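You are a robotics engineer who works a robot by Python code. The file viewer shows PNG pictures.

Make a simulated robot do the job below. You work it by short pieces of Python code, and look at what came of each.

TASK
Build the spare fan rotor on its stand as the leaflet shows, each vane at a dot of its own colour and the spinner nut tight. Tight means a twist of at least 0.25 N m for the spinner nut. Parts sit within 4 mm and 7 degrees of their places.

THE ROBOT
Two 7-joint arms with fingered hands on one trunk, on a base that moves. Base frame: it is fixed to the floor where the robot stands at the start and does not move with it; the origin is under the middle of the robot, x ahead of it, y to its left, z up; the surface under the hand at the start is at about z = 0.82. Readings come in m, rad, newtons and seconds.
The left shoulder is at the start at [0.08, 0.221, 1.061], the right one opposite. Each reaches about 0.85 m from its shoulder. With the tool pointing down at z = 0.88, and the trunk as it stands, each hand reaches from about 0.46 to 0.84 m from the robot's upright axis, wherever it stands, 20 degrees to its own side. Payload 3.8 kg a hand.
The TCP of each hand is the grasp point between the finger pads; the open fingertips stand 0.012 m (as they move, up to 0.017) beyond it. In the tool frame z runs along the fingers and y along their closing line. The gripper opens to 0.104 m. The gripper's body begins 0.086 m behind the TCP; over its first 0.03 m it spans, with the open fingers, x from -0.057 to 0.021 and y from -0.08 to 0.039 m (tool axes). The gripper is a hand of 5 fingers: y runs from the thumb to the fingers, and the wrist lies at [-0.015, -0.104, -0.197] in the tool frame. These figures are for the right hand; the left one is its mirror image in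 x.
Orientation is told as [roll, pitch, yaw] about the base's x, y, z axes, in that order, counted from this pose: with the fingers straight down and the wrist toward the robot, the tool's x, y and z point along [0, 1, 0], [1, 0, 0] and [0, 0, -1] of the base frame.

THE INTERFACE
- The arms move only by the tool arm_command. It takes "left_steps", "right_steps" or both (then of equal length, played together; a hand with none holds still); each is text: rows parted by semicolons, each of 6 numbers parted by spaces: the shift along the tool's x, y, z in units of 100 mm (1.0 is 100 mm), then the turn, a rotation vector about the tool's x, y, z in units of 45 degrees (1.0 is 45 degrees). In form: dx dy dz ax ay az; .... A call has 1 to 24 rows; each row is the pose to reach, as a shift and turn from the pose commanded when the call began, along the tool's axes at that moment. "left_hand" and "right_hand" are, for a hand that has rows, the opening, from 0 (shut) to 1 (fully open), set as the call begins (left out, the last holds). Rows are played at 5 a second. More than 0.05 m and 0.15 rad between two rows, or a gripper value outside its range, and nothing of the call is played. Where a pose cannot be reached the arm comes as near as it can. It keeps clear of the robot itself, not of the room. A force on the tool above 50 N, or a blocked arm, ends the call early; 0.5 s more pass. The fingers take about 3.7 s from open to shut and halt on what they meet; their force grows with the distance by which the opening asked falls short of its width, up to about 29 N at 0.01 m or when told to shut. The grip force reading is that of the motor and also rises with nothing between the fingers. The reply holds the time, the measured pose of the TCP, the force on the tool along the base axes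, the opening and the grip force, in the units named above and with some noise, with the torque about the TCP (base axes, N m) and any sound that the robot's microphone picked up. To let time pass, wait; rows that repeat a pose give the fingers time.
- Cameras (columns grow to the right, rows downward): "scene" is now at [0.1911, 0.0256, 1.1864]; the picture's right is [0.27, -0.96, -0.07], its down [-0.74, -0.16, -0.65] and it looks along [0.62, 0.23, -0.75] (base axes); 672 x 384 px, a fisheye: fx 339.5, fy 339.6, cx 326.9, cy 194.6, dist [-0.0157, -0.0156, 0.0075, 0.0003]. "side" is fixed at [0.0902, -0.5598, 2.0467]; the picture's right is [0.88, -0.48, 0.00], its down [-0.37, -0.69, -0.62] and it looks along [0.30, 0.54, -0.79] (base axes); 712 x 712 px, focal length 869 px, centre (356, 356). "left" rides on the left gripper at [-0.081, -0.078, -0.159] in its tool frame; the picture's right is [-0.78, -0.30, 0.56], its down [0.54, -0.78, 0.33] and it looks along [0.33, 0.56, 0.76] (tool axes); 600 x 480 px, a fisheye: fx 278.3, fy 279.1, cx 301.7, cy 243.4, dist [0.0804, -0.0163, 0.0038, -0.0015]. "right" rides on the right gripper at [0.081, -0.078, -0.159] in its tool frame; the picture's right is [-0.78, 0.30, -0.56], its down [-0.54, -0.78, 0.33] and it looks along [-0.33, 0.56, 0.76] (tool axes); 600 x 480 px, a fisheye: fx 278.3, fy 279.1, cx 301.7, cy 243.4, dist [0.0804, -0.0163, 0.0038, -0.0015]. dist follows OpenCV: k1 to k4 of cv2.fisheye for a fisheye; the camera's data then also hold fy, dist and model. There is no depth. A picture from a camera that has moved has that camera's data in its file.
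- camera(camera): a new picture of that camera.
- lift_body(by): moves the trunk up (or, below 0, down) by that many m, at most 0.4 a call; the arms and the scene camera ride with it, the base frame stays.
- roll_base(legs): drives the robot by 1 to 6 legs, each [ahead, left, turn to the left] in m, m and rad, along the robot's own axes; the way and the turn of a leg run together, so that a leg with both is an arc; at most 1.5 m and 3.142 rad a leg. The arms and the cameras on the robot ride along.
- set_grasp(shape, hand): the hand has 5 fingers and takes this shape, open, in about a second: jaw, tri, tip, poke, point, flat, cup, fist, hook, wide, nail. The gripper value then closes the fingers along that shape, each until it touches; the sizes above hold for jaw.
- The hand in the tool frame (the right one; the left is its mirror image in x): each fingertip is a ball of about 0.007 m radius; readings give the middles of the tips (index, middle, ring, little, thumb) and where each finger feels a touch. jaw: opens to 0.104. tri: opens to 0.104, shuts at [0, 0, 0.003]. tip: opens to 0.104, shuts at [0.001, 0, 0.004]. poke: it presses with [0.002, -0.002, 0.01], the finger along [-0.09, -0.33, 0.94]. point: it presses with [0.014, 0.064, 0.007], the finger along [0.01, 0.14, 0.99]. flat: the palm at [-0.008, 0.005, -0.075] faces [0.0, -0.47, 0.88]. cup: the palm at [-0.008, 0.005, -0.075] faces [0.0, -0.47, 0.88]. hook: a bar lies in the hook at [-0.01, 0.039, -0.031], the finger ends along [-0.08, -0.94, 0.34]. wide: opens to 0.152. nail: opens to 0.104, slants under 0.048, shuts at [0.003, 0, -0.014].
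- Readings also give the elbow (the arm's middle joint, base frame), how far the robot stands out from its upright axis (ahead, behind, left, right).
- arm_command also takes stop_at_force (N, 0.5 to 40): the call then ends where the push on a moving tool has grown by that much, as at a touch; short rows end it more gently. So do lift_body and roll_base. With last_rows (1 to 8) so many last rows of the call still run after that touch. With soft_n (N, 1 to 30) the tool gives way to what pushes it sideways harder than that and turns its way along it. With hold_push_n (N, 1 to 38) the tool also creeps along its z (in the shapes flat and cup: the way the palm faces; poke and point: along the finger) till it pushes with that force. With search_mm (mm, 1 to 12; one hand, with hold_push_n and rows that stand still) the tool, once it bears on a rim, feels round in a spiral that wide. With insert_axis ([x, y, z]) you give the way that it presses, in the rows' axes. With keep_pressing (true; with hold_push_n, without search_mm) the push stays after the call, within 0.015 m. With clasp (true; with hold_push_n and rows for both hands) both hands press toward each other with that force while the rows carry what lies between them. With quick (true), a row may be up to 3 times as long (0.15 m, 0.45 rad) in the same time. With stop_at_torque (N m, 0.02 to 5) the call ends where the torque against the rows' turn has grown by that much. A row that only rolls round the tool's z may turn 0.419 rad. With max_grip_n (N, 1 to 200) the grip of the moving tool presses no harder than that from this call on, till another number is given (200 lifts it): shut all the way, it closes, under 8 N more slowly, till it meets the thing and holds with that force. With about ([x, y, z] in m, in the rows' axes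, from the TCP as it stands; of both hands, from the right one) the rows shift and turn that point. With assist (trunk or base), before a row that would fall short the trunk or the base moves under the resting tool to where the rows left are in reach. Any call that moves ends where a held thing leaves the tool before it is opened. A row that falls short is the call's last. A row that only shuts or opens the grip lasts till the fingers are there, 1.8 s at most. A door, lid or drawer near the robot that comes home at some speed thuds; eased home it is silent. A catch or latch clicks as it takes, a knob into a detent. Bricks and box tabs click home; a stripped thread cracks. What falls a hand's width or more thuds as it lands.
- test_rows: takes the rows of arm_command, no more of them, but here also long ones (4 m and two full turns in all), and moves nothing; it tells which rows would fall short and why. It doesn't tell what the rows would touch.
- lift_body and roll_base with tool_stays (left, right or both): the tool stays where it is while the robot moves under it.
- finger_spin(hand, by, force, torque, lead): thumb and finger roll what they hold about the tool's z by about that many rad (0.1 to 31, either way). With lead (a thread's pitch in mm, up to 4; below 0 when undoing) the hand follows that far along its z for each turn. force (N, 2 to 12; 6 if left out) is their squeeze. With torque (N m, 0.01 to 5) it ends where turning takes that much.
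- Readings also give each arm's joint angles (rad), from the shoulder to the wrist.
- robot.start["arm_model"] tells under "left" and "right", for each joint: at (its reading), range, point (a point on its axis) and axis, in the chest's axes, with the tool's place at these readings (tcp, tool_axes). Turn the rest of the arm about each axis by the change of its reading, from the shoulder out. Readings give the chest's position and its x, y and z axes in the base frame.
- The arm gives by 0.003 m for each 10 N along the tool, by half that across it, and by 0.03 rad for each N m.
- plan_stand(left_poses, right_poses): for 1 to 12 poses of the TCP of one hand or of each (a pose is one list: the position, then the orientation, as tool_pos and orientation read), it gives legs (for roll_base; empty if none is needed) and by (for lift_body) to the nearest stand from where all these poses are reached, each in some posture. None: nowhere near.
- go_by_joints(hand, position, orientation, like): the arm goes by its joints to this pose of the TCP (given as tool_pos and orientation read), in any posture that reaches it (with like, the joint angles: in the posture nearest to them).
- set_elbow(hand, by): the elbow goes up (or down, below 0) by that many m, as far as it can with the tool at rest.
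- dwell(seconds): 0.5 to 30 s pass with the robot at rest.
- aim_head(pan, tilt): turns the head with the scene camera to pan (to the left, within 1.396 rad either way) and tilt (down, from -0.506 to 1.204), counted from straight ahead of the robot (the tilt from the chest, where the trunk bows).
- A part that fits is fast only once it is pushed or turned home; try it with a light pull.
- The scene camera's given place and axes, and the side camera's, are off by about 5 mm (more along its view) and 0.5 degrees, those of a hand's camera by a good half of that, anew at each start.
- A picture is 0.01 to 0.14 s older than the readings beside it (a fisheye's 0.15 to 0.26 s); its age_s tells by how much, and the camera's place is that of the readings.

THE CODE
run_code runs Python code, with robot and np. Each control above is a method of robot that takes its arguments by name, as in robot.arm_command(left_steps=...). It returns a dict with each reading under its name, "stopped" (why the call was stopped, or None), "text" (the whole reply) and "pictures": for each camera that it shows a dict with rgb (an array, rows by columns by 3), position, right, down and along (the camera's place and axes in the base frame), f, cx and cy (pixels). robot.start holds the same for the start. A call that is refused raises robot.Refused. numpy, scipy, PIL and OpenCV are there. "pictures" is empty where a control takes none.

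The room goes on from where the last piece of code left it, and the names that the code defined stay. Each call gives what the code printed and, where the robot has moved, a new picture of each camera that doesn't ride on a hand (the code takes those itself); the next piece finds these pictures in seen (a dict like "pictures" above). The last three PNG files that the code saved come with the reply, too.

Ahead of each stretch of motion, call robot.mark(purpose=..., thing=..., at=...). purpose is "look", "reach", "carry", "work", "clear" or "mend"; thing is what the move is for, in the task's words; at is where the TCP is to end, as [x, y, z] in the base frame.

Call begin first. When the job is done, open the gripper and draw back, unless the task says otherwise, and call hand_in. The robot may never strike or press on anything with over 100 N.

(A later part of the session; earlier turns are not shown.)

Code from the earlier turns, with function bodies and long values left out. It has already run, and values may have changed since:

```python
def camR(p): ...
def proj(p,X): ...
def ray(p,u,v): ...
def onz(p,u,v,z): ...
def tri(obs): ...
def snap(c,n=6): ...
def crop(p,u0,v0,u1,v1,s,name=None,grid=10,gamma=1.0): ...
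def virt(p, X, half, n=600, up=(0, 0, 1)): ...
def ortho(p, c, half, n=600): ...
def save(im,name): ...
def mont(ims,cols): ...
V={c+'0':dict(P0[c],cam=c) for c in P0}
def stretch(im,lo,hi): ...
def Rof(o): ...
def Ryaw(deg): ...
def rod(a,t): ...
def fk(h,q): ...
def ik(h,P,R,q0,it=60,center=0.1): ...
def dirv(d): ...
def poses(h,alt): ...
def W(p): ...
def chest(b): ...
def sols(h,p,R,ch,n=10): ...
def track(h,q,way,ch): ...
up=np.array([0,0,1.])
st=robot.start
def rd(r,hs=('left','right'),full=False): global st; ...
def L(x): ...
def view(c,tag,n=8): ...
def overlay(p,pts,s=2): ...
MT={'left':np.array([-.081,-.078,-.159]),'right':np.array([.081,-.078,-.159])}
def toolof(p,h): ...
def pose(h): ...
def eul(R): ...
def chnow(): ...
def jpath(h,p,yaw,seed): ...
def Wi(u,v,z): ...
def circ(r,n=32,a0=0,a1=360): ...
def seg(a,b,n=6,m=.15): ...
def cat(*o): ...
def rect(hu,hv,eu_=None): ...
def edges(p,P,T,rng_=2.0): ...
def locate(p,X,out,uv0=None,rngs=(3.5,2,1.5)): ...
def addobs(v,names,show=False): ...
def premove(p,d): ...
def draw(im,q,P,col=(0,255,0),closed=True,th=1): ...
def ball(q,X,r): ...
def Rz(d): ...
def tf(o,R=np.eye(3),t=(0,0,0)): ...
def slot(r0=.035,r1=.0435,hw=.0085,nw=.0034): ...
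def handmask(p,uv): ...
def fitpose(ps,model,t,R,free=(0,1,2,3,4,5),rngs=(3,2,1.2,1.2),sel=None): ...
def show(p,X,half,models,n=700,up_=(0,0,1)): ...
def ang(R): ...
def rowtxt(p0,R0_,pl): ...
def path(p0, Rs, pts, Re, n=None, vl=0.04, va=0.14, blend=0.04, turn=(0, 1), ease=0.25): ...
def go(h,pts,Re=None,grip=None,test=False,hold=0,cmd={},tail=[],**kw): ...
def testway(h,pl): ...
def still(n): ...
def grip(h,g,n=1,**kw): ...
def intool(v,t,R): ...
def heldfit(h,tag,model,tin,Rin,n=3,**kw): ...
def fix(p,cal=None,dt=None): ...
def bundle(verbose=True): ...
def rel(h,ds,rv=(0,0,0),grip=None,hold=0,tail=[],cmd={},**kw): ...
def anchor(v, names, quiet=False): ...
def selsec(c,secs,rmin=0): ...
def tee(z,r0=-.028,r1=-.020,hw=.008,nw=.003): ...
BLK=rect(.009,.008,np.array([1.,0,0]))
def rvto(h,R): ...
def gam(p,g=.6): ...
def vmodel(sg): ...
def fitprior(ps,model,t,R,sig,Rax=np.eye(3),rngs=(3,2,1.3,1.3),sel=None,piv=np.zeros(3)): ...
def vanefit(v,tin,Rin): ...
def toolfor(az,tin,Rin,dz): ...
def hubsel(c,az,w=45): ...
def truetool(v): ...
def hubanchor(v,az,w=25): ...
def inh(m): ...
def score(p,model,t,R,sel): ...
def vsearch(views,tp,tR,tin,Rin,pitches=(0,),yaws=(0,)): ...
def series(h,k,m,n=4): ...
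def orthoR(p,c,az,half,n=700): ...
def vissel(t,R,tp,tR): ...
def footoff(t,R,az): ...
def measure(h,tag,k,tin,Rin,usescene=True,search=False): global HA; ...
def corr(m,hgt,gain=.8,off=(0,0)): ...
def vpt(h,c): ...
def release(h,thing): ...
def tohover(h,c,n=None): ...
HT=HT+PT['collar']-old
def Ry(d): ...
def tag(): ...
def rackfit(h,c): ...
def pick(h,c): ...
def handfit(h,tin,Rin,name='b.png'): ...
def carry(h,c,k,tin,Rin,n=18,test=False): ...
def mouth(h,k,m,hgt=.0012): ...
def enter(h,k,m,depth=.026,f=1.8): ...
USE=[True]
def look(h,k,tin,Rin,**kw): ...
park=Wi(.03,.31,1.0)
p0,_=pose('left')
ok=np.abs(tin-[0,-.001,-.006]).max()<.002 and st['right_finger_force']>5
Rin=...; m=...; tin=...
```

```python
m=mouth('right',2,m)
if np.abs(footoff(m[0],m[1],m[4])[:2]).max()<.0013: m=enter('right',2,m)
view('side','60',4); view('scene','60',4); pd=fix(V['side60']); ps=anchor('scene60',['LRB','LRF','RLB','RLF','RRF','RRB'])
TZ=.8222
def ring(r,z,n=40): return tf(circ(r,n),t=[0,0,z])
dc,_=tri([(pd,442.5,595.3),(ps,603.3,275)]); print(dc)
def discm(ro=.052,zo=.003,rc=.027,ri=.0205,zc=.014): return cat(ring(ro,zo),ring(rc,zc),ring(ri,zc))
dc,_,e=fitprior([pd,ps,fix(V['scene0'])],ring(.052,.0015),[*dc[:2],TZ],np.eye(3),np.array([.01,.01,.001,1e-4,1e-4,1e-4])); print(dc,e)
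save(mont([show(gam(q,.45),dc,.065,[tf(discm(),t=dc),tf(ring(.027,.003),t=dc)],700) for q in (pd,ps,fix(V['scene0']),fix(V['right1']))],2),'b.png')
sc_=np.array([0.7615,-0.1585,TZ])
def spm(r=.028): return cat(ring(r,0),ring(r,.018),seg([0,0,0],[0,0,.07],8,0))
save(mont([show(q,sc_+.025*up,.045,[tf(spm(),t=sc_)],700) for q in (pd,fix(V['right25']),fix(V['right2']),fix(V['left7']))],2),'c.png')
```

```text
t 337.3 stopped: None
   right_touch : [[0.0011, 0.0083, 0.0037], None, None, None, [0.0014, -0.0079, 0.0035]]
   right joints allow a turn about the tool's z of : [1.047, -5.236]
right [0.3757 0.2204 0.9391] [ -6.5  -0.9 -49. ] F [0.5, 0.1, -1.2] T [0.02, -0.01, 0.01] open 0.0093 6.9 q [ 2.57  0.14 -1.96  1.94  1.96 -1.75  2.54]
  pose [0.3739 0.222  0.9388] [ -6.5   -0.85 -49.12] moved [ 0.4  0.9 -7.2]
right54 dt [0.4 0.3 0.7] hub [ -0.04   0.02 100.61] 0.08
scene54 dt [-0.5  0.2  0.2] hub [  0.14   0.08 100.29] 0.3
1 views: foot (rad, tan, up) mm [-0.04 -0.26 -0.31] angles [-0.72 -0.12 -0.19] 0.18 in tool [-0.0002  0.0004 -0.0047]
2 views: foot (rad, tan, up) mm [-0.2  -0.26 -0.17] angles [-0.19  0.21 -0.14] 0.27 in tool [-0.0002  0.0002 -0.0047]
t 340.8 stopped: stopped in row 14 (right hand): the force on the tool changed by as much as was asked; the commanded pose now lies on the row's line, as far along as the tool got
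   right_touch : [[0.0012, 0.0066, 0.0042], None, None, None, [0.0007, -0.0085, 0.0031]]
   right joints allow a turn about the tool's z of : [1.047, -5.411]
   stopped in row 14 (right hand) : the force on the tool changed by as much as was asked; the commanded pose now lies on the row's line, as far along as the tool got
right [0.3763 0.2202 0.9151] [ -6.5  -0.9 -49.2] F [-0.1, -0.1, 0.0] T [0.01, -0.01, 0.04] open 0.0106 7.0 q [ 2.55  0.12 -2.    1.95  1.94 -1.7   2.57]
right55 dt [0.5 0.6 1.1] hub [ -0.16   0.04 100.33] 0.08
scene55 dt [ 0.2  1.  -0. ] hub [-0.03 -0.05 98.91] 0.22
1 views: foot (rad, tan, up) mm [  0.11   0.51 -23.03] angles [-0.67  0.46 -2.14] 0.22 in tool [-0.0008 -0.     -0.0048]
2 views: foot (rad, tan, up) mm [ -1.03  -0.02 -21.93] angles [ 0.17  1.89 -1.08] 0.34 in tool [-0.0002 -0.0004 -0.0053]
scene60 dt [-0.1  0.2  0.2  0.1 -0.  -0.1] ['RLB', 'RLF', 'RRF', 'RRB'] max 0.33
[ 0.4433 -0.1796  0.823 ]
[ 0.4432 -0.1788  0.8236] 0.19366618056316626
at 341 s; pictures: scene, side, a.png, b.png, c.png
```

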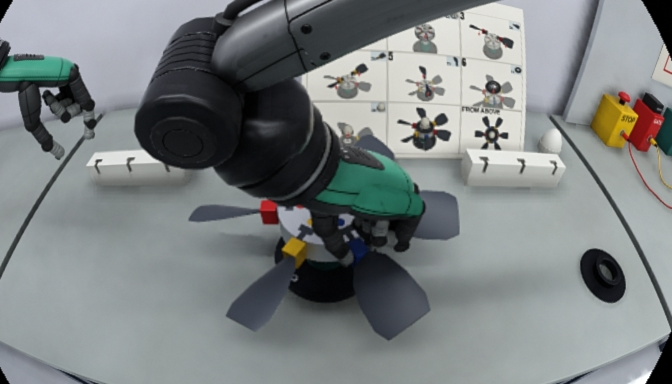

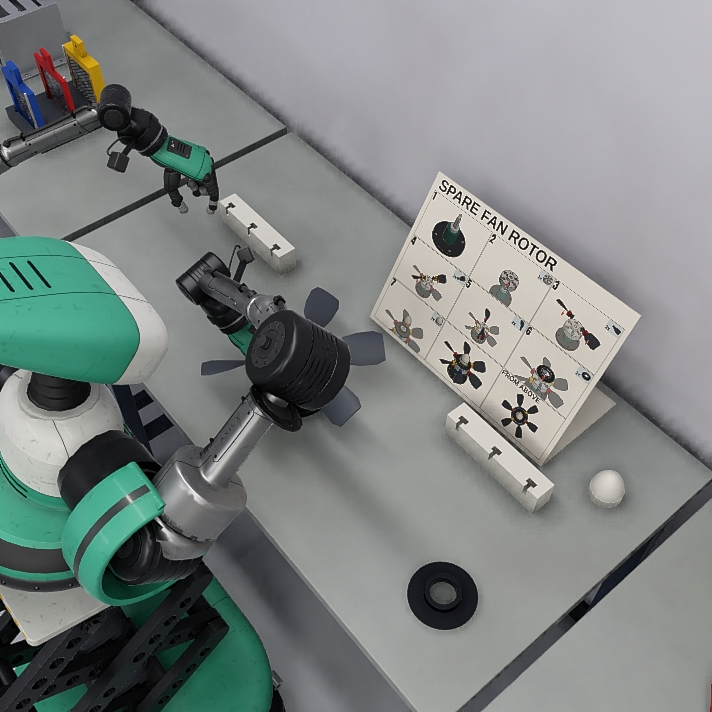

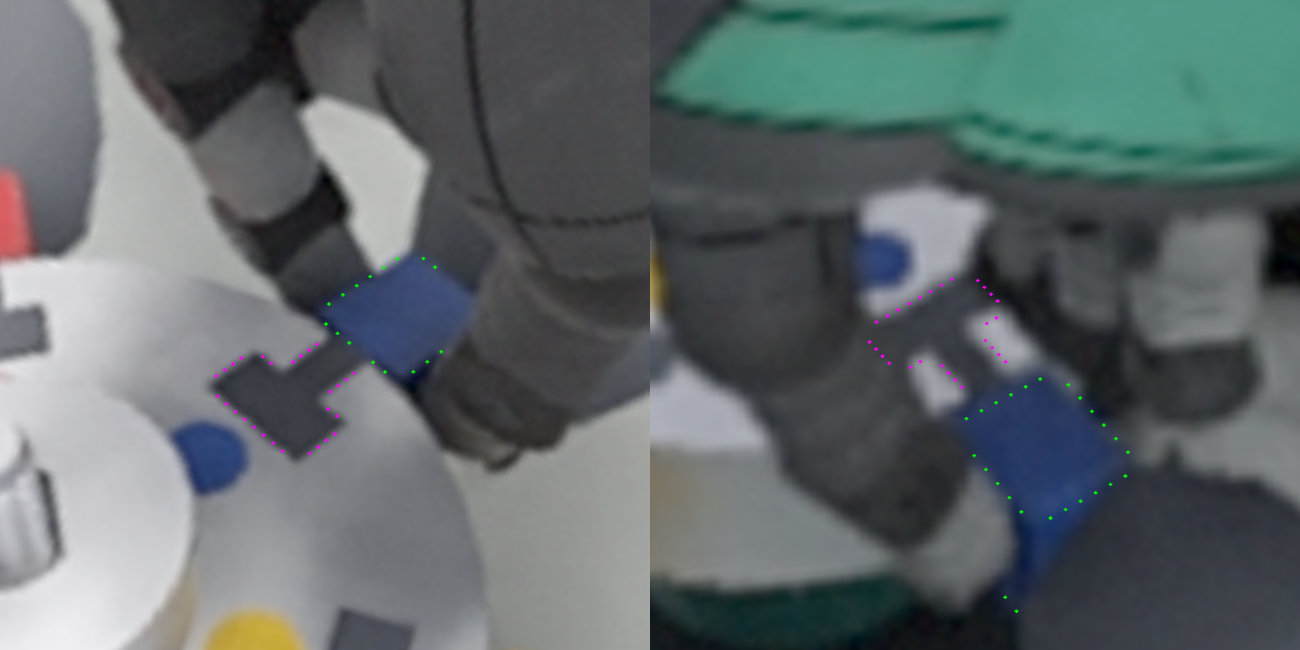

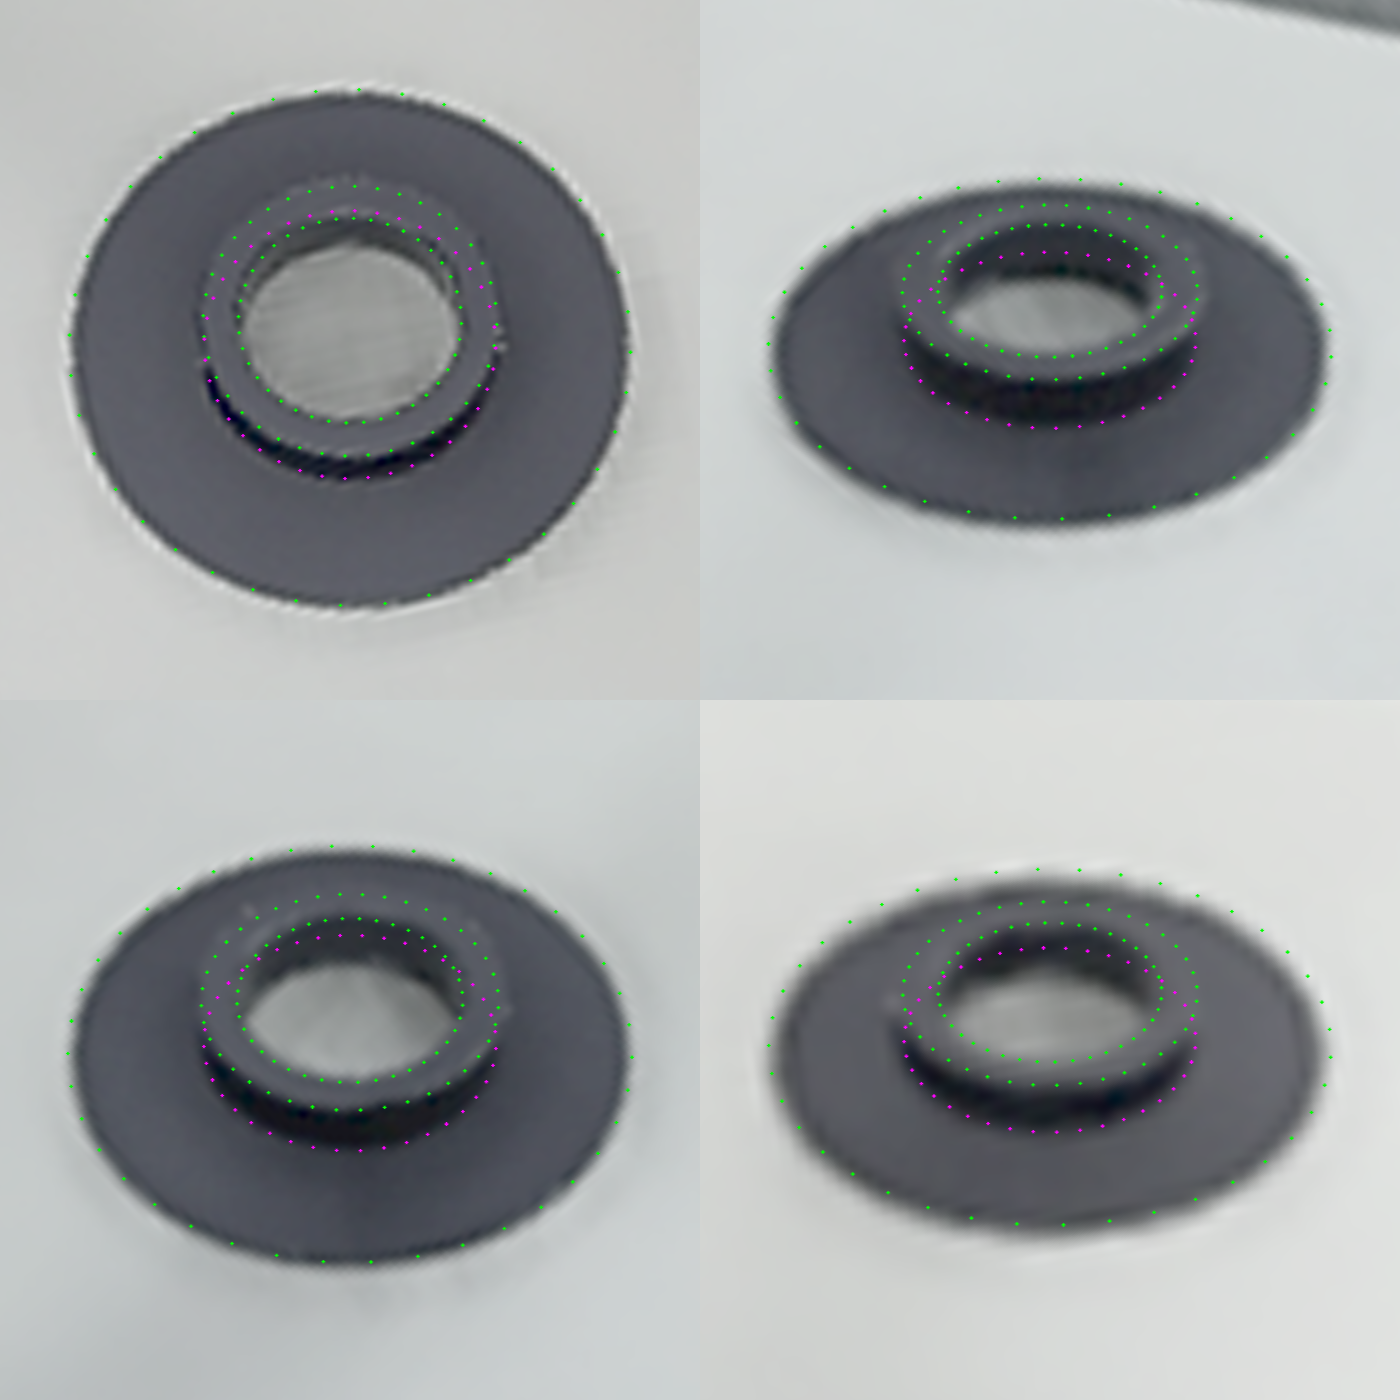

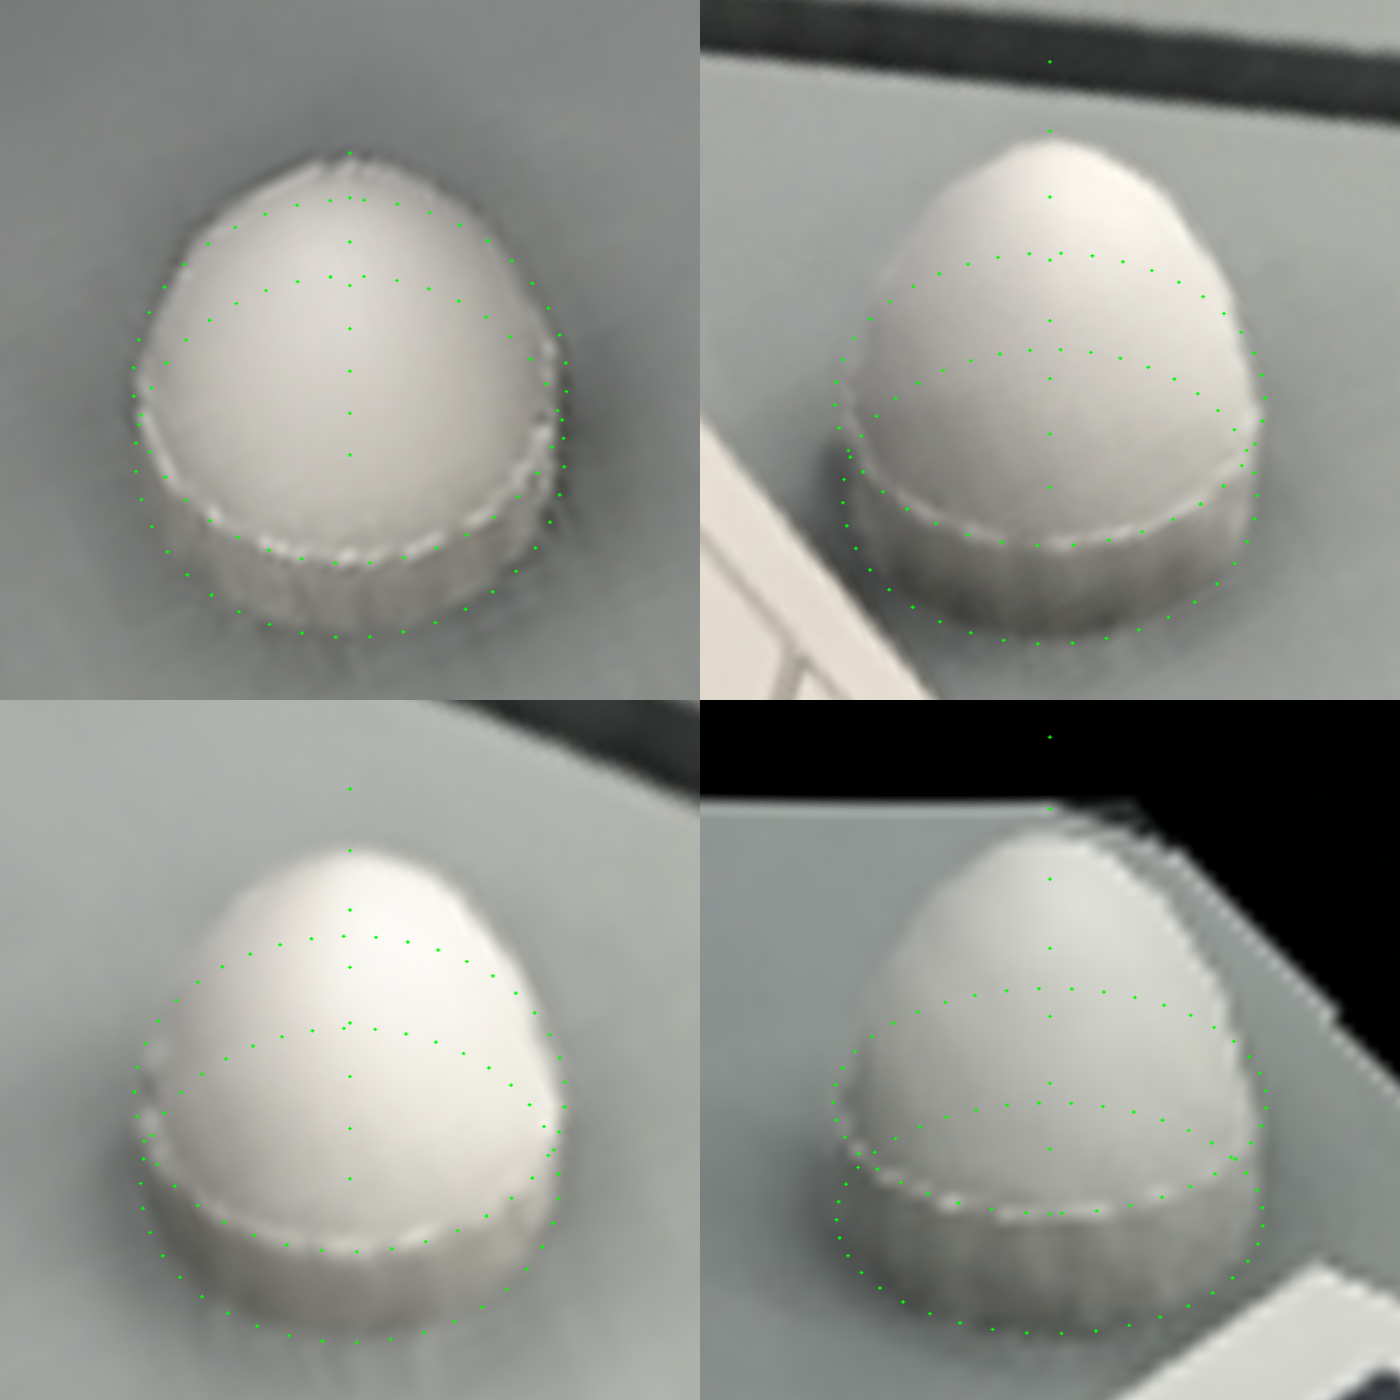

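```python
dc=np.array([0.4432,-0.1788,0.8228]); sc_=np.array([0.7615,-0.1585,0.8226])
p0,_=pose('right')
testway('right',[(np.r_[p0[:2],.99],-49),(dc+.10*up,50),(dc+.014*up,50),(dc+.16*up,50),(HT+.06*up,60),(HT+.014*up,60),(HT+.07*up,60),(sc_+.12*up,10),(sc_+.012*up,10),(sc_+.15*up,10),(HT+.06*up,130),(HT+.03*up,130),(HT+.03*up,40),(HT+.03*up,-50)])
release('right','blue vane')
robot.mark(purpose='reach',thing='cover disc',at=L(dc+.015*up)); p0,_=pose('right')
go('right',[np.r_[p0[:2],.99],Wi(-.05,-.25,.985),dc+.075*up],Ryaw(50),blend=.04,turn=(.08,.95))
r=robot.set_grasp(shape='tri',hand='right'); print(r['right_fingertips'])
view('right','61',3); view('scene','61',3); view('side','61',3); view('left','61',3)
DISC=cat(ring(.052,.003),ring(.0275,.015),ring(.0207,.015))
save(show(gam(fix(V['right61']),.45),dc,.075,[tf(DISC,t=dc)],900),'a.png')
save(mont([virt(fix(V[v]),HT,.12,700)['rgb'] for v in ('scene61','left61')],2),'b.png')
```

```text
right hand would fall short: row 2, 3, 4 (row 2: joint 4 at its end (1 is at the shoulder); short by 0.268 m and 1.134 rad; another posture of the arm reaches the last pose; with assist the robot looks for a place from which the rows are in reach)
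right fingertips at the last pose, as now bent (base frame): [[0.431, 0.254, 0.948], [0.416, 0.258, 1.01], [0.402, 0.249, 1.018], [0.392, 0.242, 1.022], [0.415, 0.274, 0.949]]
t 342.5 stopped: None
   left_mean force : [-0.09, 0.0, -0.04]
   right_mean force : [-0.11, -0.19, 0.01]
   right joints allow a turn about the tool's z of : [1.047, -5.411]
right [0.3765 0.2203 0.915 ] [ -6.5  -0.9 -49.2] F [0.1, 0.1, -0.6] T [-0.02, 0.02, 0.0] open 0.0281 0.1 q [ 2.55  0.12 -2.    1.95  1.94 -1.7   2.57]
  tips [[0.0, 0.0223, 0.0043], [-0.0089, -0.0034, -0.0495], [-0.0256, -0.0059, -0.0566], [-0.0357, -0.0087, -0.0633], [0.0005, -0.0229, 0.0038]]
t 346.7 stopped: None
   right joints allow a turn about the tool's z of : [2.094, -2.094]
right [ 0.4421 -0.1802  0.8984] [-0.1  0.  49.7] F [-0.1, -0.4, 0.3] T [0.0, 0.0, -0.01] open 0.0281 0.1 q [ 2.51  2.04 -1.95  2.04  1.79 -1.4  -0.61]
  pose [ 0.4415 -0.1791  0.8985] [-0.05 -0.15 49.6 ] err [-1.7 -0.3  0.7]
[[0.0079, 0.058, 0.003], [-0.01, 0.0534, 0.0036], [-0.0254, -0.0074, -0.0555], [-0.0357, -0.0095, -0.062], [-0.0001, -0.0592, 0.0019]]
at 354 s; pictures: scene, side, a.png, b.png
```

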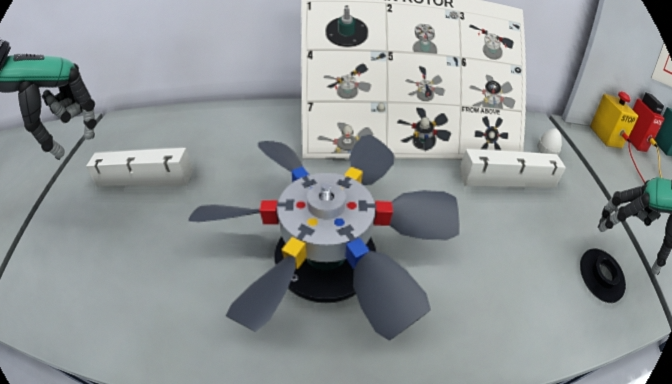

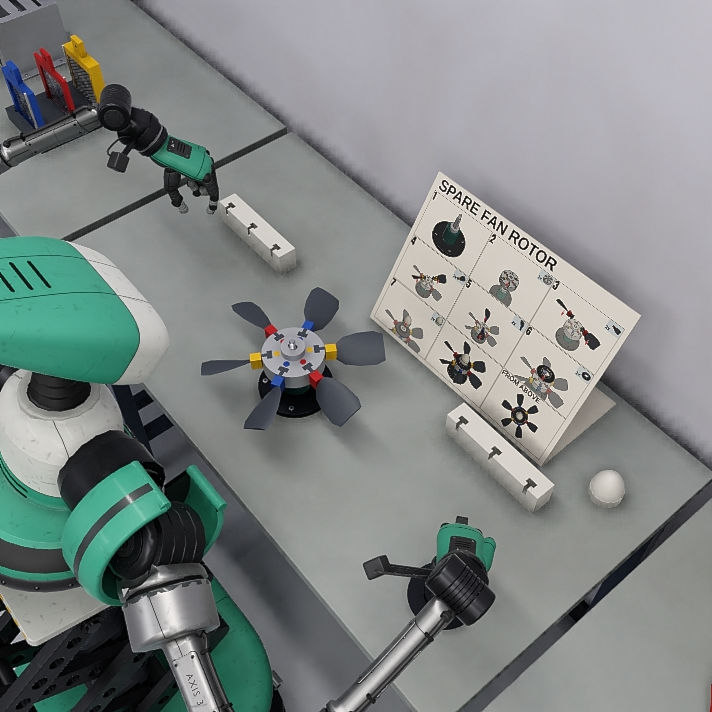

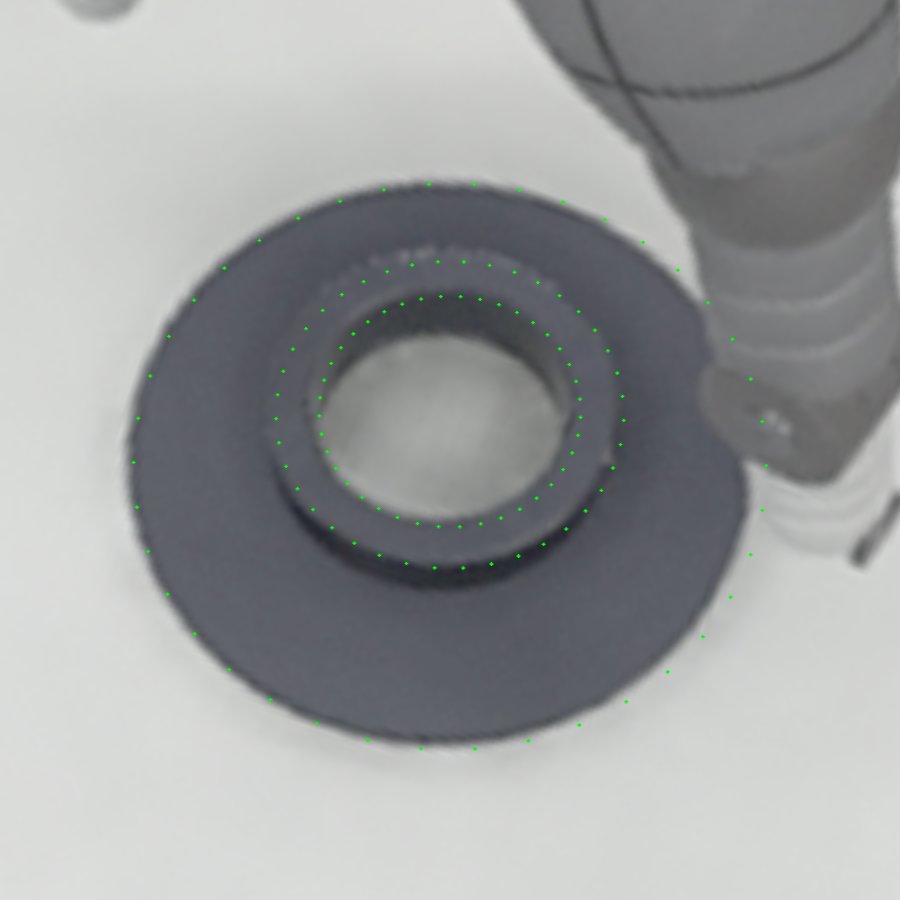

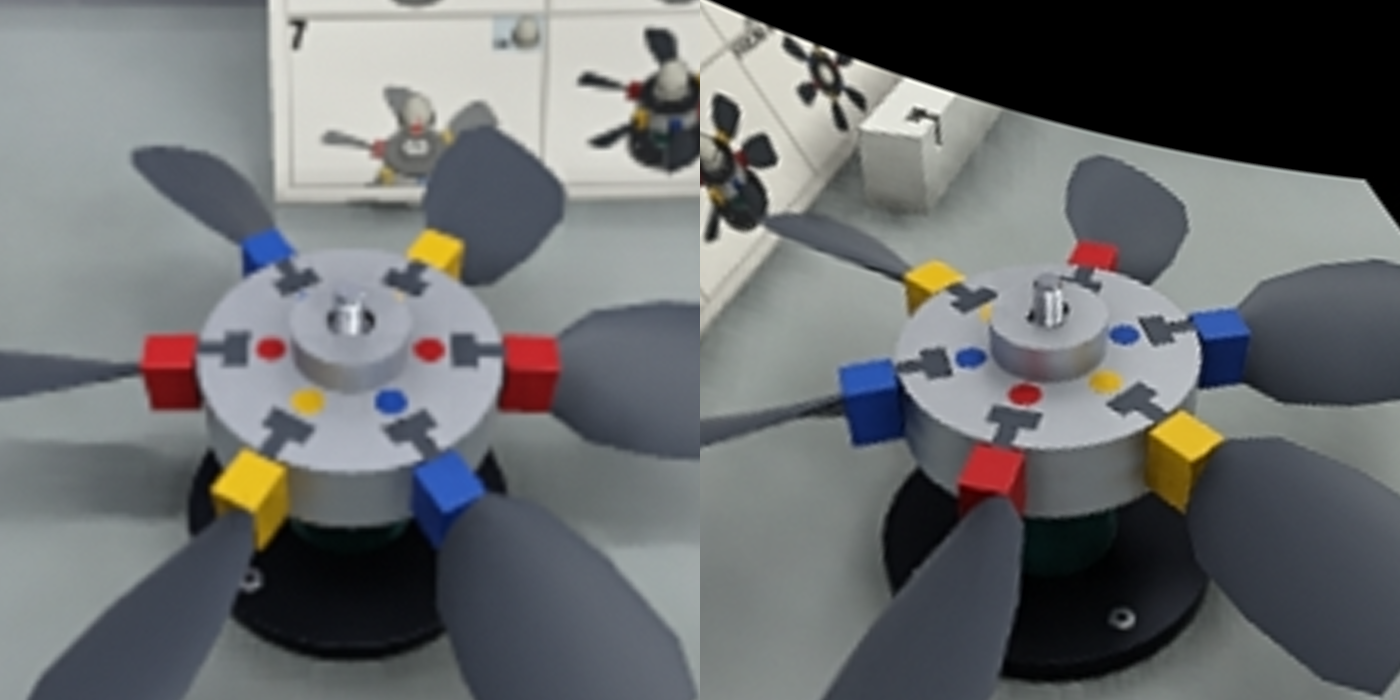

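```python
def handsel(h,v):
    tp,tR=truetool(v); tips=np.array(st[h+'_fingertips']); th=tips[4]
    caps=[(th,th+[0,-.006,-.02],.012),(th+[0,-.006,-.02],np.array([0,-.04,-.1]),.019),(np.array([0,-.02,-.11]),np.array([0,-.104,-.197]),.05),(np.array([0,-.02,-.11]),np.array([0,.02,-.08]),.04)]+[(tips[j],tips[j]+[0,.012,-.05],.011) for j in (0,1)]
    def f(p,P):
        d=p['position']-P; D=np.linalg.norm(d,axis=1)[:,None]; d/=D; s=np.arange(0,min(.3,D.min()-.03),.002); Qt=(P[:,None]+s[None,:,None]*d[:,None]-tp)@tR; hid=np.zeros(len(P),bool)
        for a,b,r in caps:
            u=np.clip((Qt-a)@(b-a)/((b-a)@(b-a)),0,1); hid|=(np.linalg.norm(Qt-a-u[...,None]*(b-a),axis=2)<r).any(1)
        return ~hid
    return f
def discmodel(p,c):
    a=np.degrees(np.arctan2(*(p['position']-c)[1::-1]))
    arc=lambda r,z,a0,a1,n: tf(circ(r,n,a+a0,a+a1),t=[0,0,z])
    return cat(arc(.0515,0,-80,84,30),arc(.0515,.004,100,264,30),arc(.0207,.015,-60,64,20),arc(.0207,0,130,234,16),arc(.0275,.015,-50,54,12),arc(.0207,.015,130,234,12))
p=gam(fix(V['right61']),.5); M=discmodel(p,dc)
t,R,e=fitprior([p],M,dc,np.eye(3),np.array([.005,.005,.001,1e-4,1e-4,1e-4]),sel=handsel('right','right61'),rngs=(4,3,2,1.3)); print(t,e)
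tp,tR=truetool('right61'); Rg=Ryaw(50); d=t+.023*up-tp; print(d)
rel('right',[d],rv=rvto('right',Rg),grip=.65,n=9)
view('right','62',2); p=gam(fix(V['right62']),.5); M=discmodel(p,dc)
t,R,e=fitprior([p],M,t,np.eye(3),np.array([.005,.005,.001,1e-4,1e-4,1e-4]),sel=handsel('right','right62'),rngs=(4,3,2,1.3)); tp,tR=truetool('right62'); print(t,e,tR.T@(t-tp))
save(show(p,dc,.075,[tf(M,t=t)],900),'a.png')
d=t-tp
if np.hypot(*d[:2])<.003:
    r=rel('right',[np.r_[d[:2],-.003],np.r_[d[:2],-.015]],n=7,ease=.1,blend=.001,tail=[.001*up],cmd=dict(stop_at_force=2,last_rows=1))
    grip('right',0,3,max_grip_n=10)
    view('right','63',1); p=gam(fix(V['right63']),.5)
    t,R,e=fitprior([p],M,t,np.eye(3),np.array([.005,.005,.001,.02,.02,1e-4]),sel=handsel('right','right63'),rngs=(4,3,2,1.3)); tp,tR=truetool('right63'); print(t,ang(R),e,tR.T@(t-tp))
    save(show(p,dc,.075,[tf(M,R,t)],900),'a.png')
```

```text
[ 0.4441 -0.1772  0.8226] 0.315200965732888
[ 0.0025  0.0016 -0.053 ]
t 359.7 stopped: None
   right joints allow a turn about the tool's z of : [3.142, -2.618]
right [ 0.4467 -0.1797  0.8464] [-0.1  0.1 50.1] F [0.7, -0.1, 0.2] T [0.0, 0.01, 0.03] open 0.067 0.1 q [ 2.48  2.07 -2.08  2.03  1.74 -1.28 -0.68]
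  pose [ 0.4448 -0.1776  0.8447] [-0.08 -0.04 49.91] moved [  3.2   1.2 -54. ]
[ 0.4437 -0.1776  0.823 ] 0.28068534550400404 [ 0.0009 -0.0007  0.0216]
t 362.1 stopped: None
   right joints allow a turn about the tool's z of : [3.142, -2.618]
   a touch in row 7; it went on from row 8 : 
right [ 0.4459 -0.1792  0.8361] [-0.1  0.1 50.1] F [-0.4, 0.5, -0.2] T [-0.03, 0.0, 0.0] open 0.0671 0.1 q [ 2.46  2.08 -2.09  2.04  1.74 -1.25 -0.7 ]
  pose [ 0.4437 -0.1774  0.8363] [-0.07 -0.05 50.12] moved [-1.1  0.3 -8.4]
t 364.0 stopped: None
   left_mean force : [0.08, -0.05, -0.18]
   right_mean force : [0.21, -0.04, 0.01]
   right_touch : [[0.0081, 0.0274, 0.0044], [-0.0061, 0.0261, 0.004], None, None, [-0.0001, -0.0272, 0.0028]]
   right joints allow a turn about the tool's z of : [3.142, -2.618]
right [ 0.446  -0.1791  0.836 ] [-0.1  0.1 50.1] F [0.0, 0.7, 0.0] T [0.0, 0.01, 0.0] open 0.0492 10.5 q [ 2.46  2.08 -2.09  2.04  1.74 -1.25 -0.7 ]
  tips [[0.0093, 0.0313, 0.004], [-0.0095, 0.0323, 0.0042], [-0.025, -0.007, -0.0637], [-0.0359, -0.0072, -0.0673], [0.0006, -0.0329, 0.003]]
[ 0.4438 -0.1775  0.8238] [ 0.41 -0.16 -0.  ] 0.21908997107785932 [-0.0001 -0.0001  0.0124]
at 364 s; pictures: scene, side, a.png
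```

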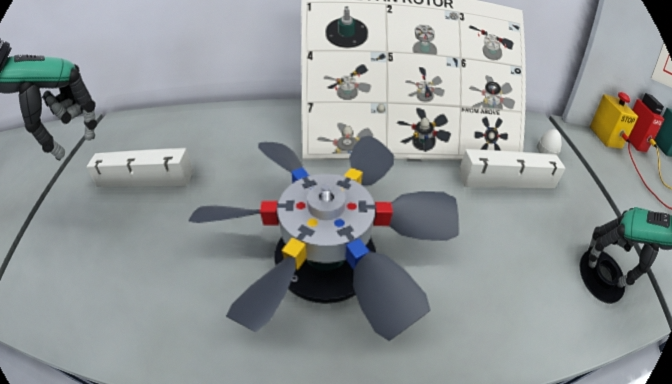

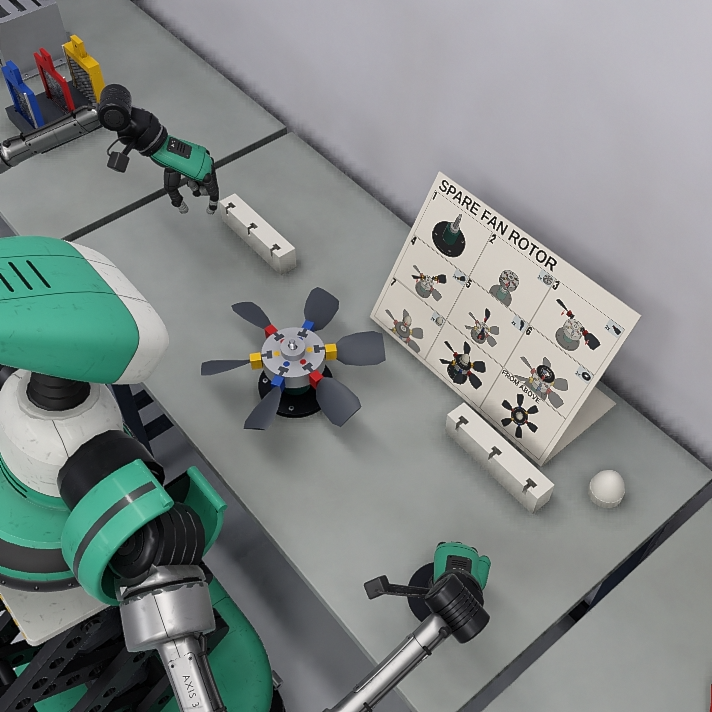

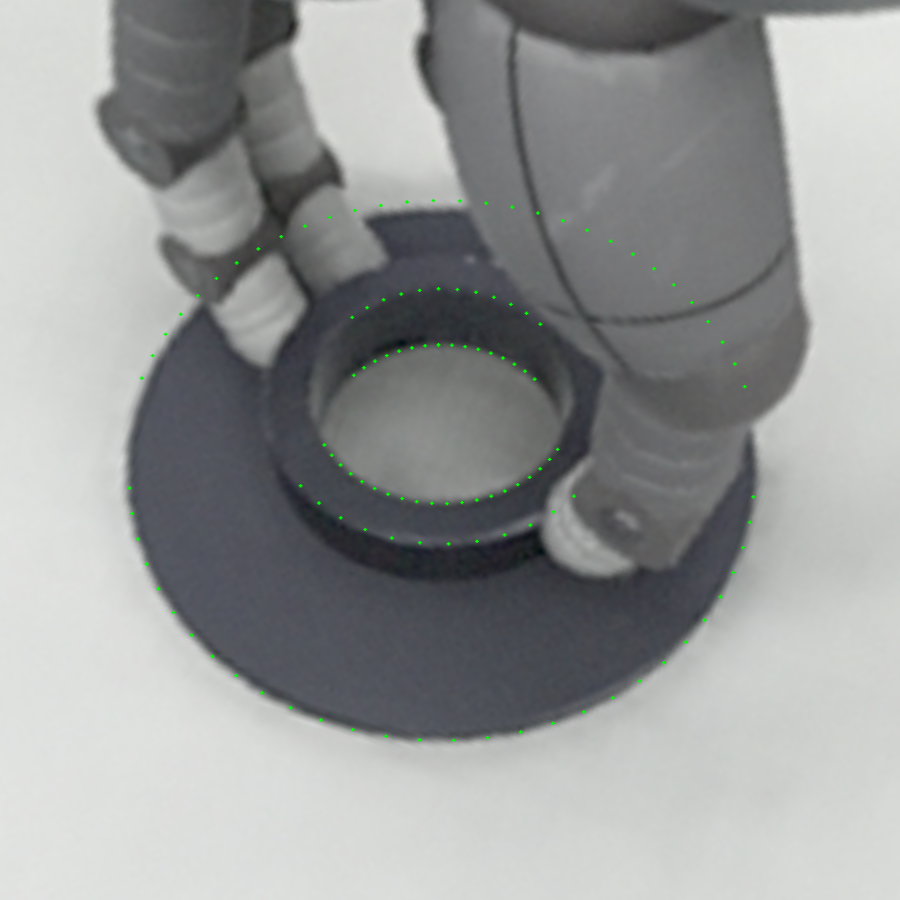

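```python
def discmodel(p,c):
    a=np.degrees(np.arctan2(*(p['position']-c)[1::-1]))
    arc=lambda r,z,a0,a1,n: tf(circ(r,n,a+a0,a+a1),t=[0,0,z])
    return cat(arc(.0513,0,-80,84,30),arc(.0513,.002,100,264,30),arc(.0207,.015,-60,64,20),arc(.0207,0,130,234,16),arc(.0275,.015,-50,54,12),arc(.0207,.015,130,234,12))
def sgo(h,pts,Re=None,grip=None,cmd={},**kw):
    p0,Rs=pose(h); Re=Rs if Re is None else Re
    pl=path(p0,Rs,pts,Re,**kw); a={h+'_steps':rowtxt(p0,Rs,pl)}; t_=robot.test_rows(**a)['text']
    if 'every row' not in t_: print(t_); return False
    if grip is not None: a[h+'_hand']=float(grip)
    rd(robot.arm_command(**a,**cmd),[h]); return True
din,dRin=tR.T@(t-tp),tR.T
robot.mark(purpose='carry',thing='cover disc',at=L(HT+.0125*up)); p0,_=pose('right')
if sgo('right',[np.r_[p0[:2],.93],Wi(-.02,-.28,.99),np.r_[HT[:2],.992],np.r_[HT[:2],.955]],Ryaw(70),blend=.05,turn=(.1,.9),n=22):
    for c in ['right','scene','left','side']: view(c,'64',2)
    ps=anchor('scene64',['LRB','LRF','RLB','RLF','LLF'])
    tp,tR=truetool('right64'); t=tp+tR@din
    BOSS=cat(ring(.0202,.014),ring(.0525,0))
    save(mont([show(gam(fix(V[v]),.6),HT+.02*up,.075,[tf(DISC,t=t),tf(BOSS,t=HT)],750) for v in ('right64','scene64','left64','side64')],2),'a.png')
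```

```text
t 368.8 stopped: None
   right_touch : [[0.0083, 0.0274, 0.0044], [-0.0056, 0.0266, 0.0038], None, None, [0.0001, -0.0265, 0.0035]]
   right joints allow a turn about the tool's z of : [3.142, -3.142]
right [0.422  0.2629 0.9545] [ 0.4  0.2 70. ] F [-0.5, 0.0, -1.3] T [-0.01, 0.01, 0.0] open 0.0488 10.1 q [ 2.42  0.73 -1.92  2.08  1.82 -0.8   0.29]
scene64 dt [ 0.6  0.1 -0.2 -0.3 -0.1  0.1] ['LRB', 'LRF', 'RLB', 'RLF', 'LLF'] max 0.34
at 369 s; pictures: scene, side, a.png
```

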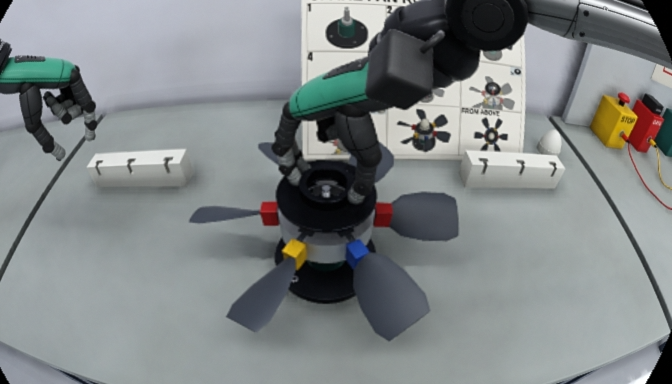

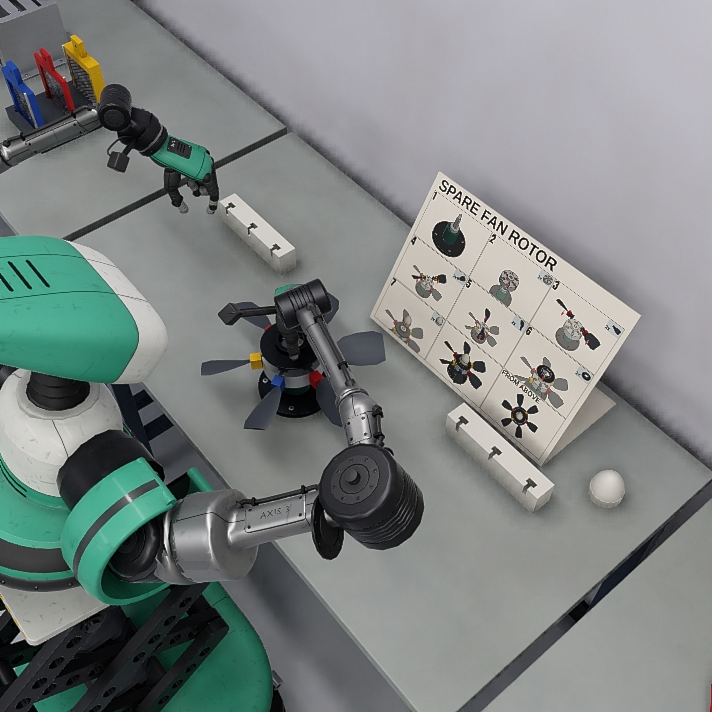

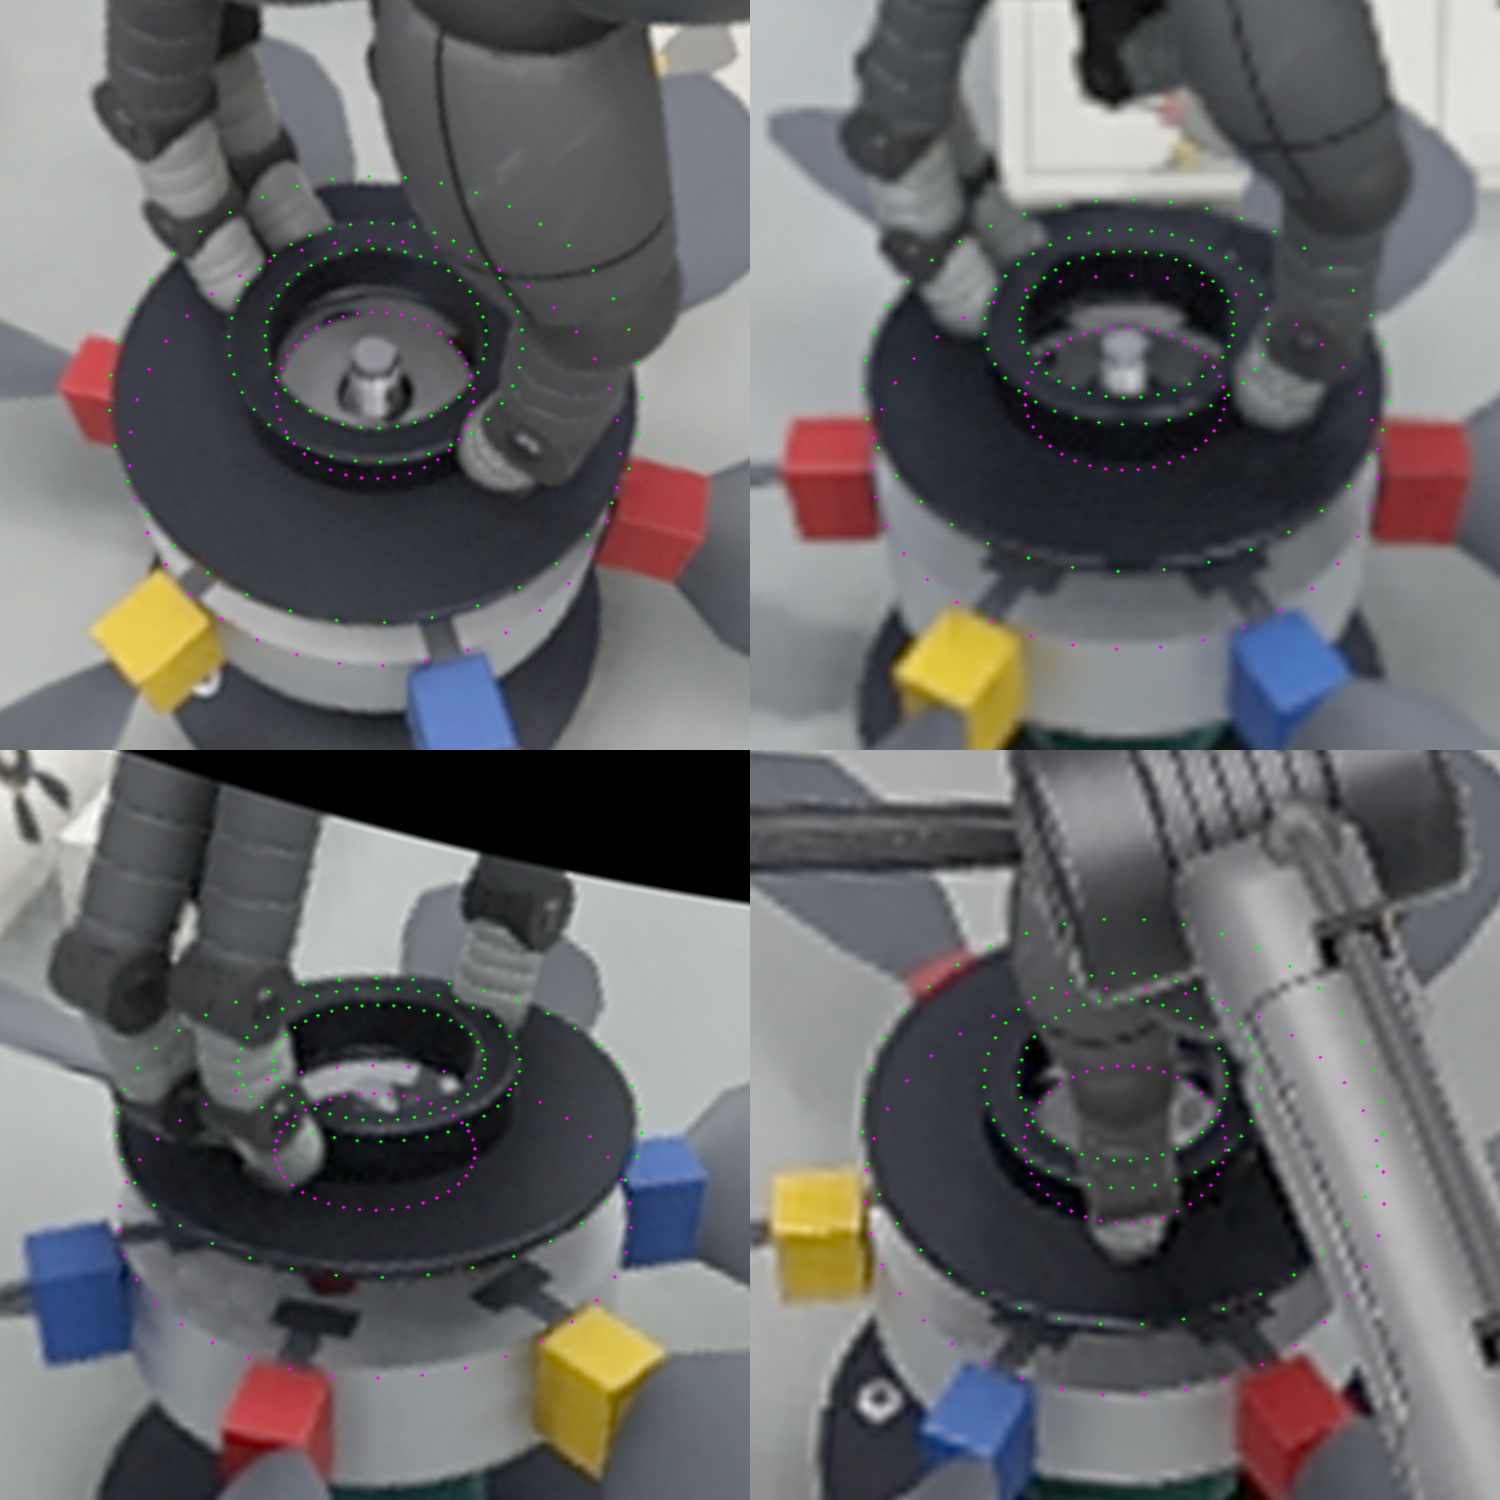

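```python
HA=100.25
a=hubanchor('scene61',0,0)[0]; b=hubanchor('left61',0,0)[0]; c=fix(V['side61'])
BL=[]
for k in range(6):
    R=Rz(HA+60*k)@Ry(2); t,R,e=fitprior([a,b,c],BLK,HT+.063*dirv(HA+60*k)-.001*up,R,np.array([.0005,.001,.001,.01,.01,.02])); BL.append(tf(BLK,R,t-HT)); print(k,Rz(HA+60*k).T@(t-HT),round(e,2))
BL=cat(*BL)
def rotoranchor(v,tobj,robj,hv):
    V[v]['dt']=np.zeros(6); p=fix(V[v]); hs=handsel('right',hv); a=np.degrees(np.arctan2(*(p['position']-HT)[1::-1]))
    M=cat(BL,circ(.0525,40,a-70,a+70),tf(circ(.0525,40,a-70,a+70),t=[0,0,-.03]))
    def sel(p,P):
        d=p['position']-P; Q=P+d*((tobj[2]-P[:,2])/d[:,2])[:,None]; az=np.degrees(np.arctan2(*(P-HT)[:,1::-1].T)); r=np.hypot(*(P-HT)[:,:2].T)
        return hs(p,P)&(np.hypot(*(Q-tobj)[:,:2].T)>robj)&((r>.053)|(np.abs((az-HA)%60-30)<13))
    t,R,e=fitprior([p],M,HT,np.eye(3),np.array([.002,.002,.002 if V[v]['cam'] in MT else .0004,1e-4,1e-4,.02]),sel=sel,rngs=(4,3,2,1.3,1.3) if V[v]['cam']=='right' else (2,1.3,1.3))
    V[v]['dt']=np.r_[HT-t,0,0,0]; print(v,((HT-t)*1000).round(1),ang(R),round(e,2)); return fix(V[v])
tp,tR=truetool('right64'); t=tp+tR@din
vs=[rotoranchor(v,t,.053,'right64') for v in ('right64','scene64','left64')]
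tp,tR=truetool('right64'); t=tp+tR@din; print('from hand',(t-HT)*1000)
def multifit(vs,mf,t,R,sig,hs,g=.5):
    vs=[gam(p,g) for p in vs]; Ms=[mf(p,t) for p in vs]; M=cat(*Ms); own=np.concatenate([[i]*len(m[0]) for i,m in enumerate(Ms)])
    P=tf(M,R,t)[0]; ms={id(p):(own==i)&hs(p,P) for i,p in enumerate(vs)}
    t,R,e=fitprior(vs,M,t,R,sig,sel=lambda p,P:ms[id(p)],rngs=(2.5,2,1.3,1.3)); P,T=tf(M,R,t)
    return t,R,e,[(P[ms[id(p)]],T[ms[id(p)]]) for p in vs]
for sub in ([0],[1,2],[0,1,2]):
    t2,R2,e,mm=multifit([vs[i] for i in sub],discmodel,t,np.eye(3),np.array([.002,.002,.001,.02,.02,1e-4]),handsel('right','right64')); print(sub,(t2-HT)*1000,ang(R2),e)
save(mont([show(gam(p,.6),HT+.02*up,.075,[m_,tf(cat(BOSS,BL),t=HT)],600) for p,m_ in zip(vs,mm)],3),'a.png')
```

```text
scene61 dt [-0.6 -0.1  0.5] hub [  0.25  -0.07 100.3 ] 0.22
left61 dt [-2.1  3.1  1.4] hub [  0.06  -0.08 100.28] 0.08
0 [ 0.0621  0.0002 -0.0013] 0.16
1 [ 0.0625  0.0004 -0.001 ] 0.08
2 [ 0.0627 -0.0001 -0.0009] 0.1
3 [ 0.0624 -0.     -0.0009] 0.18
4 [ 0.0627 -0.0006 -0.0014] 0.17
5 [ 0.0627  0.0003 -0.0015] 0.15
right64 [-0.7 -0.3  1.7] [ 0.   -0.   -0.03] 0.21
scene64 [-0.5  0.   0.3] [ 0.    0.   -0.06] 0.18
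left64 [-1.9  2.5  0.9] [ 0.   -0.   -0.08] 0.08
from hand [-1.3738 -0.8055 22.0644]
[0] [-1.6779 -0.8181 21.9929] [0.63 0.65 0.  ] 0.3303327600469965
[1, 2] [-0.8072 -0.286  21.0133] [-0.69 -0.02  0.  ] 0.2824129705363218
[0, 1, 2] [-1.2319 -0.4052 21.3074] [ 0.03 -0.06 -0.  ] 0.2959551376431139
at 369 s; pictures: a.png
```

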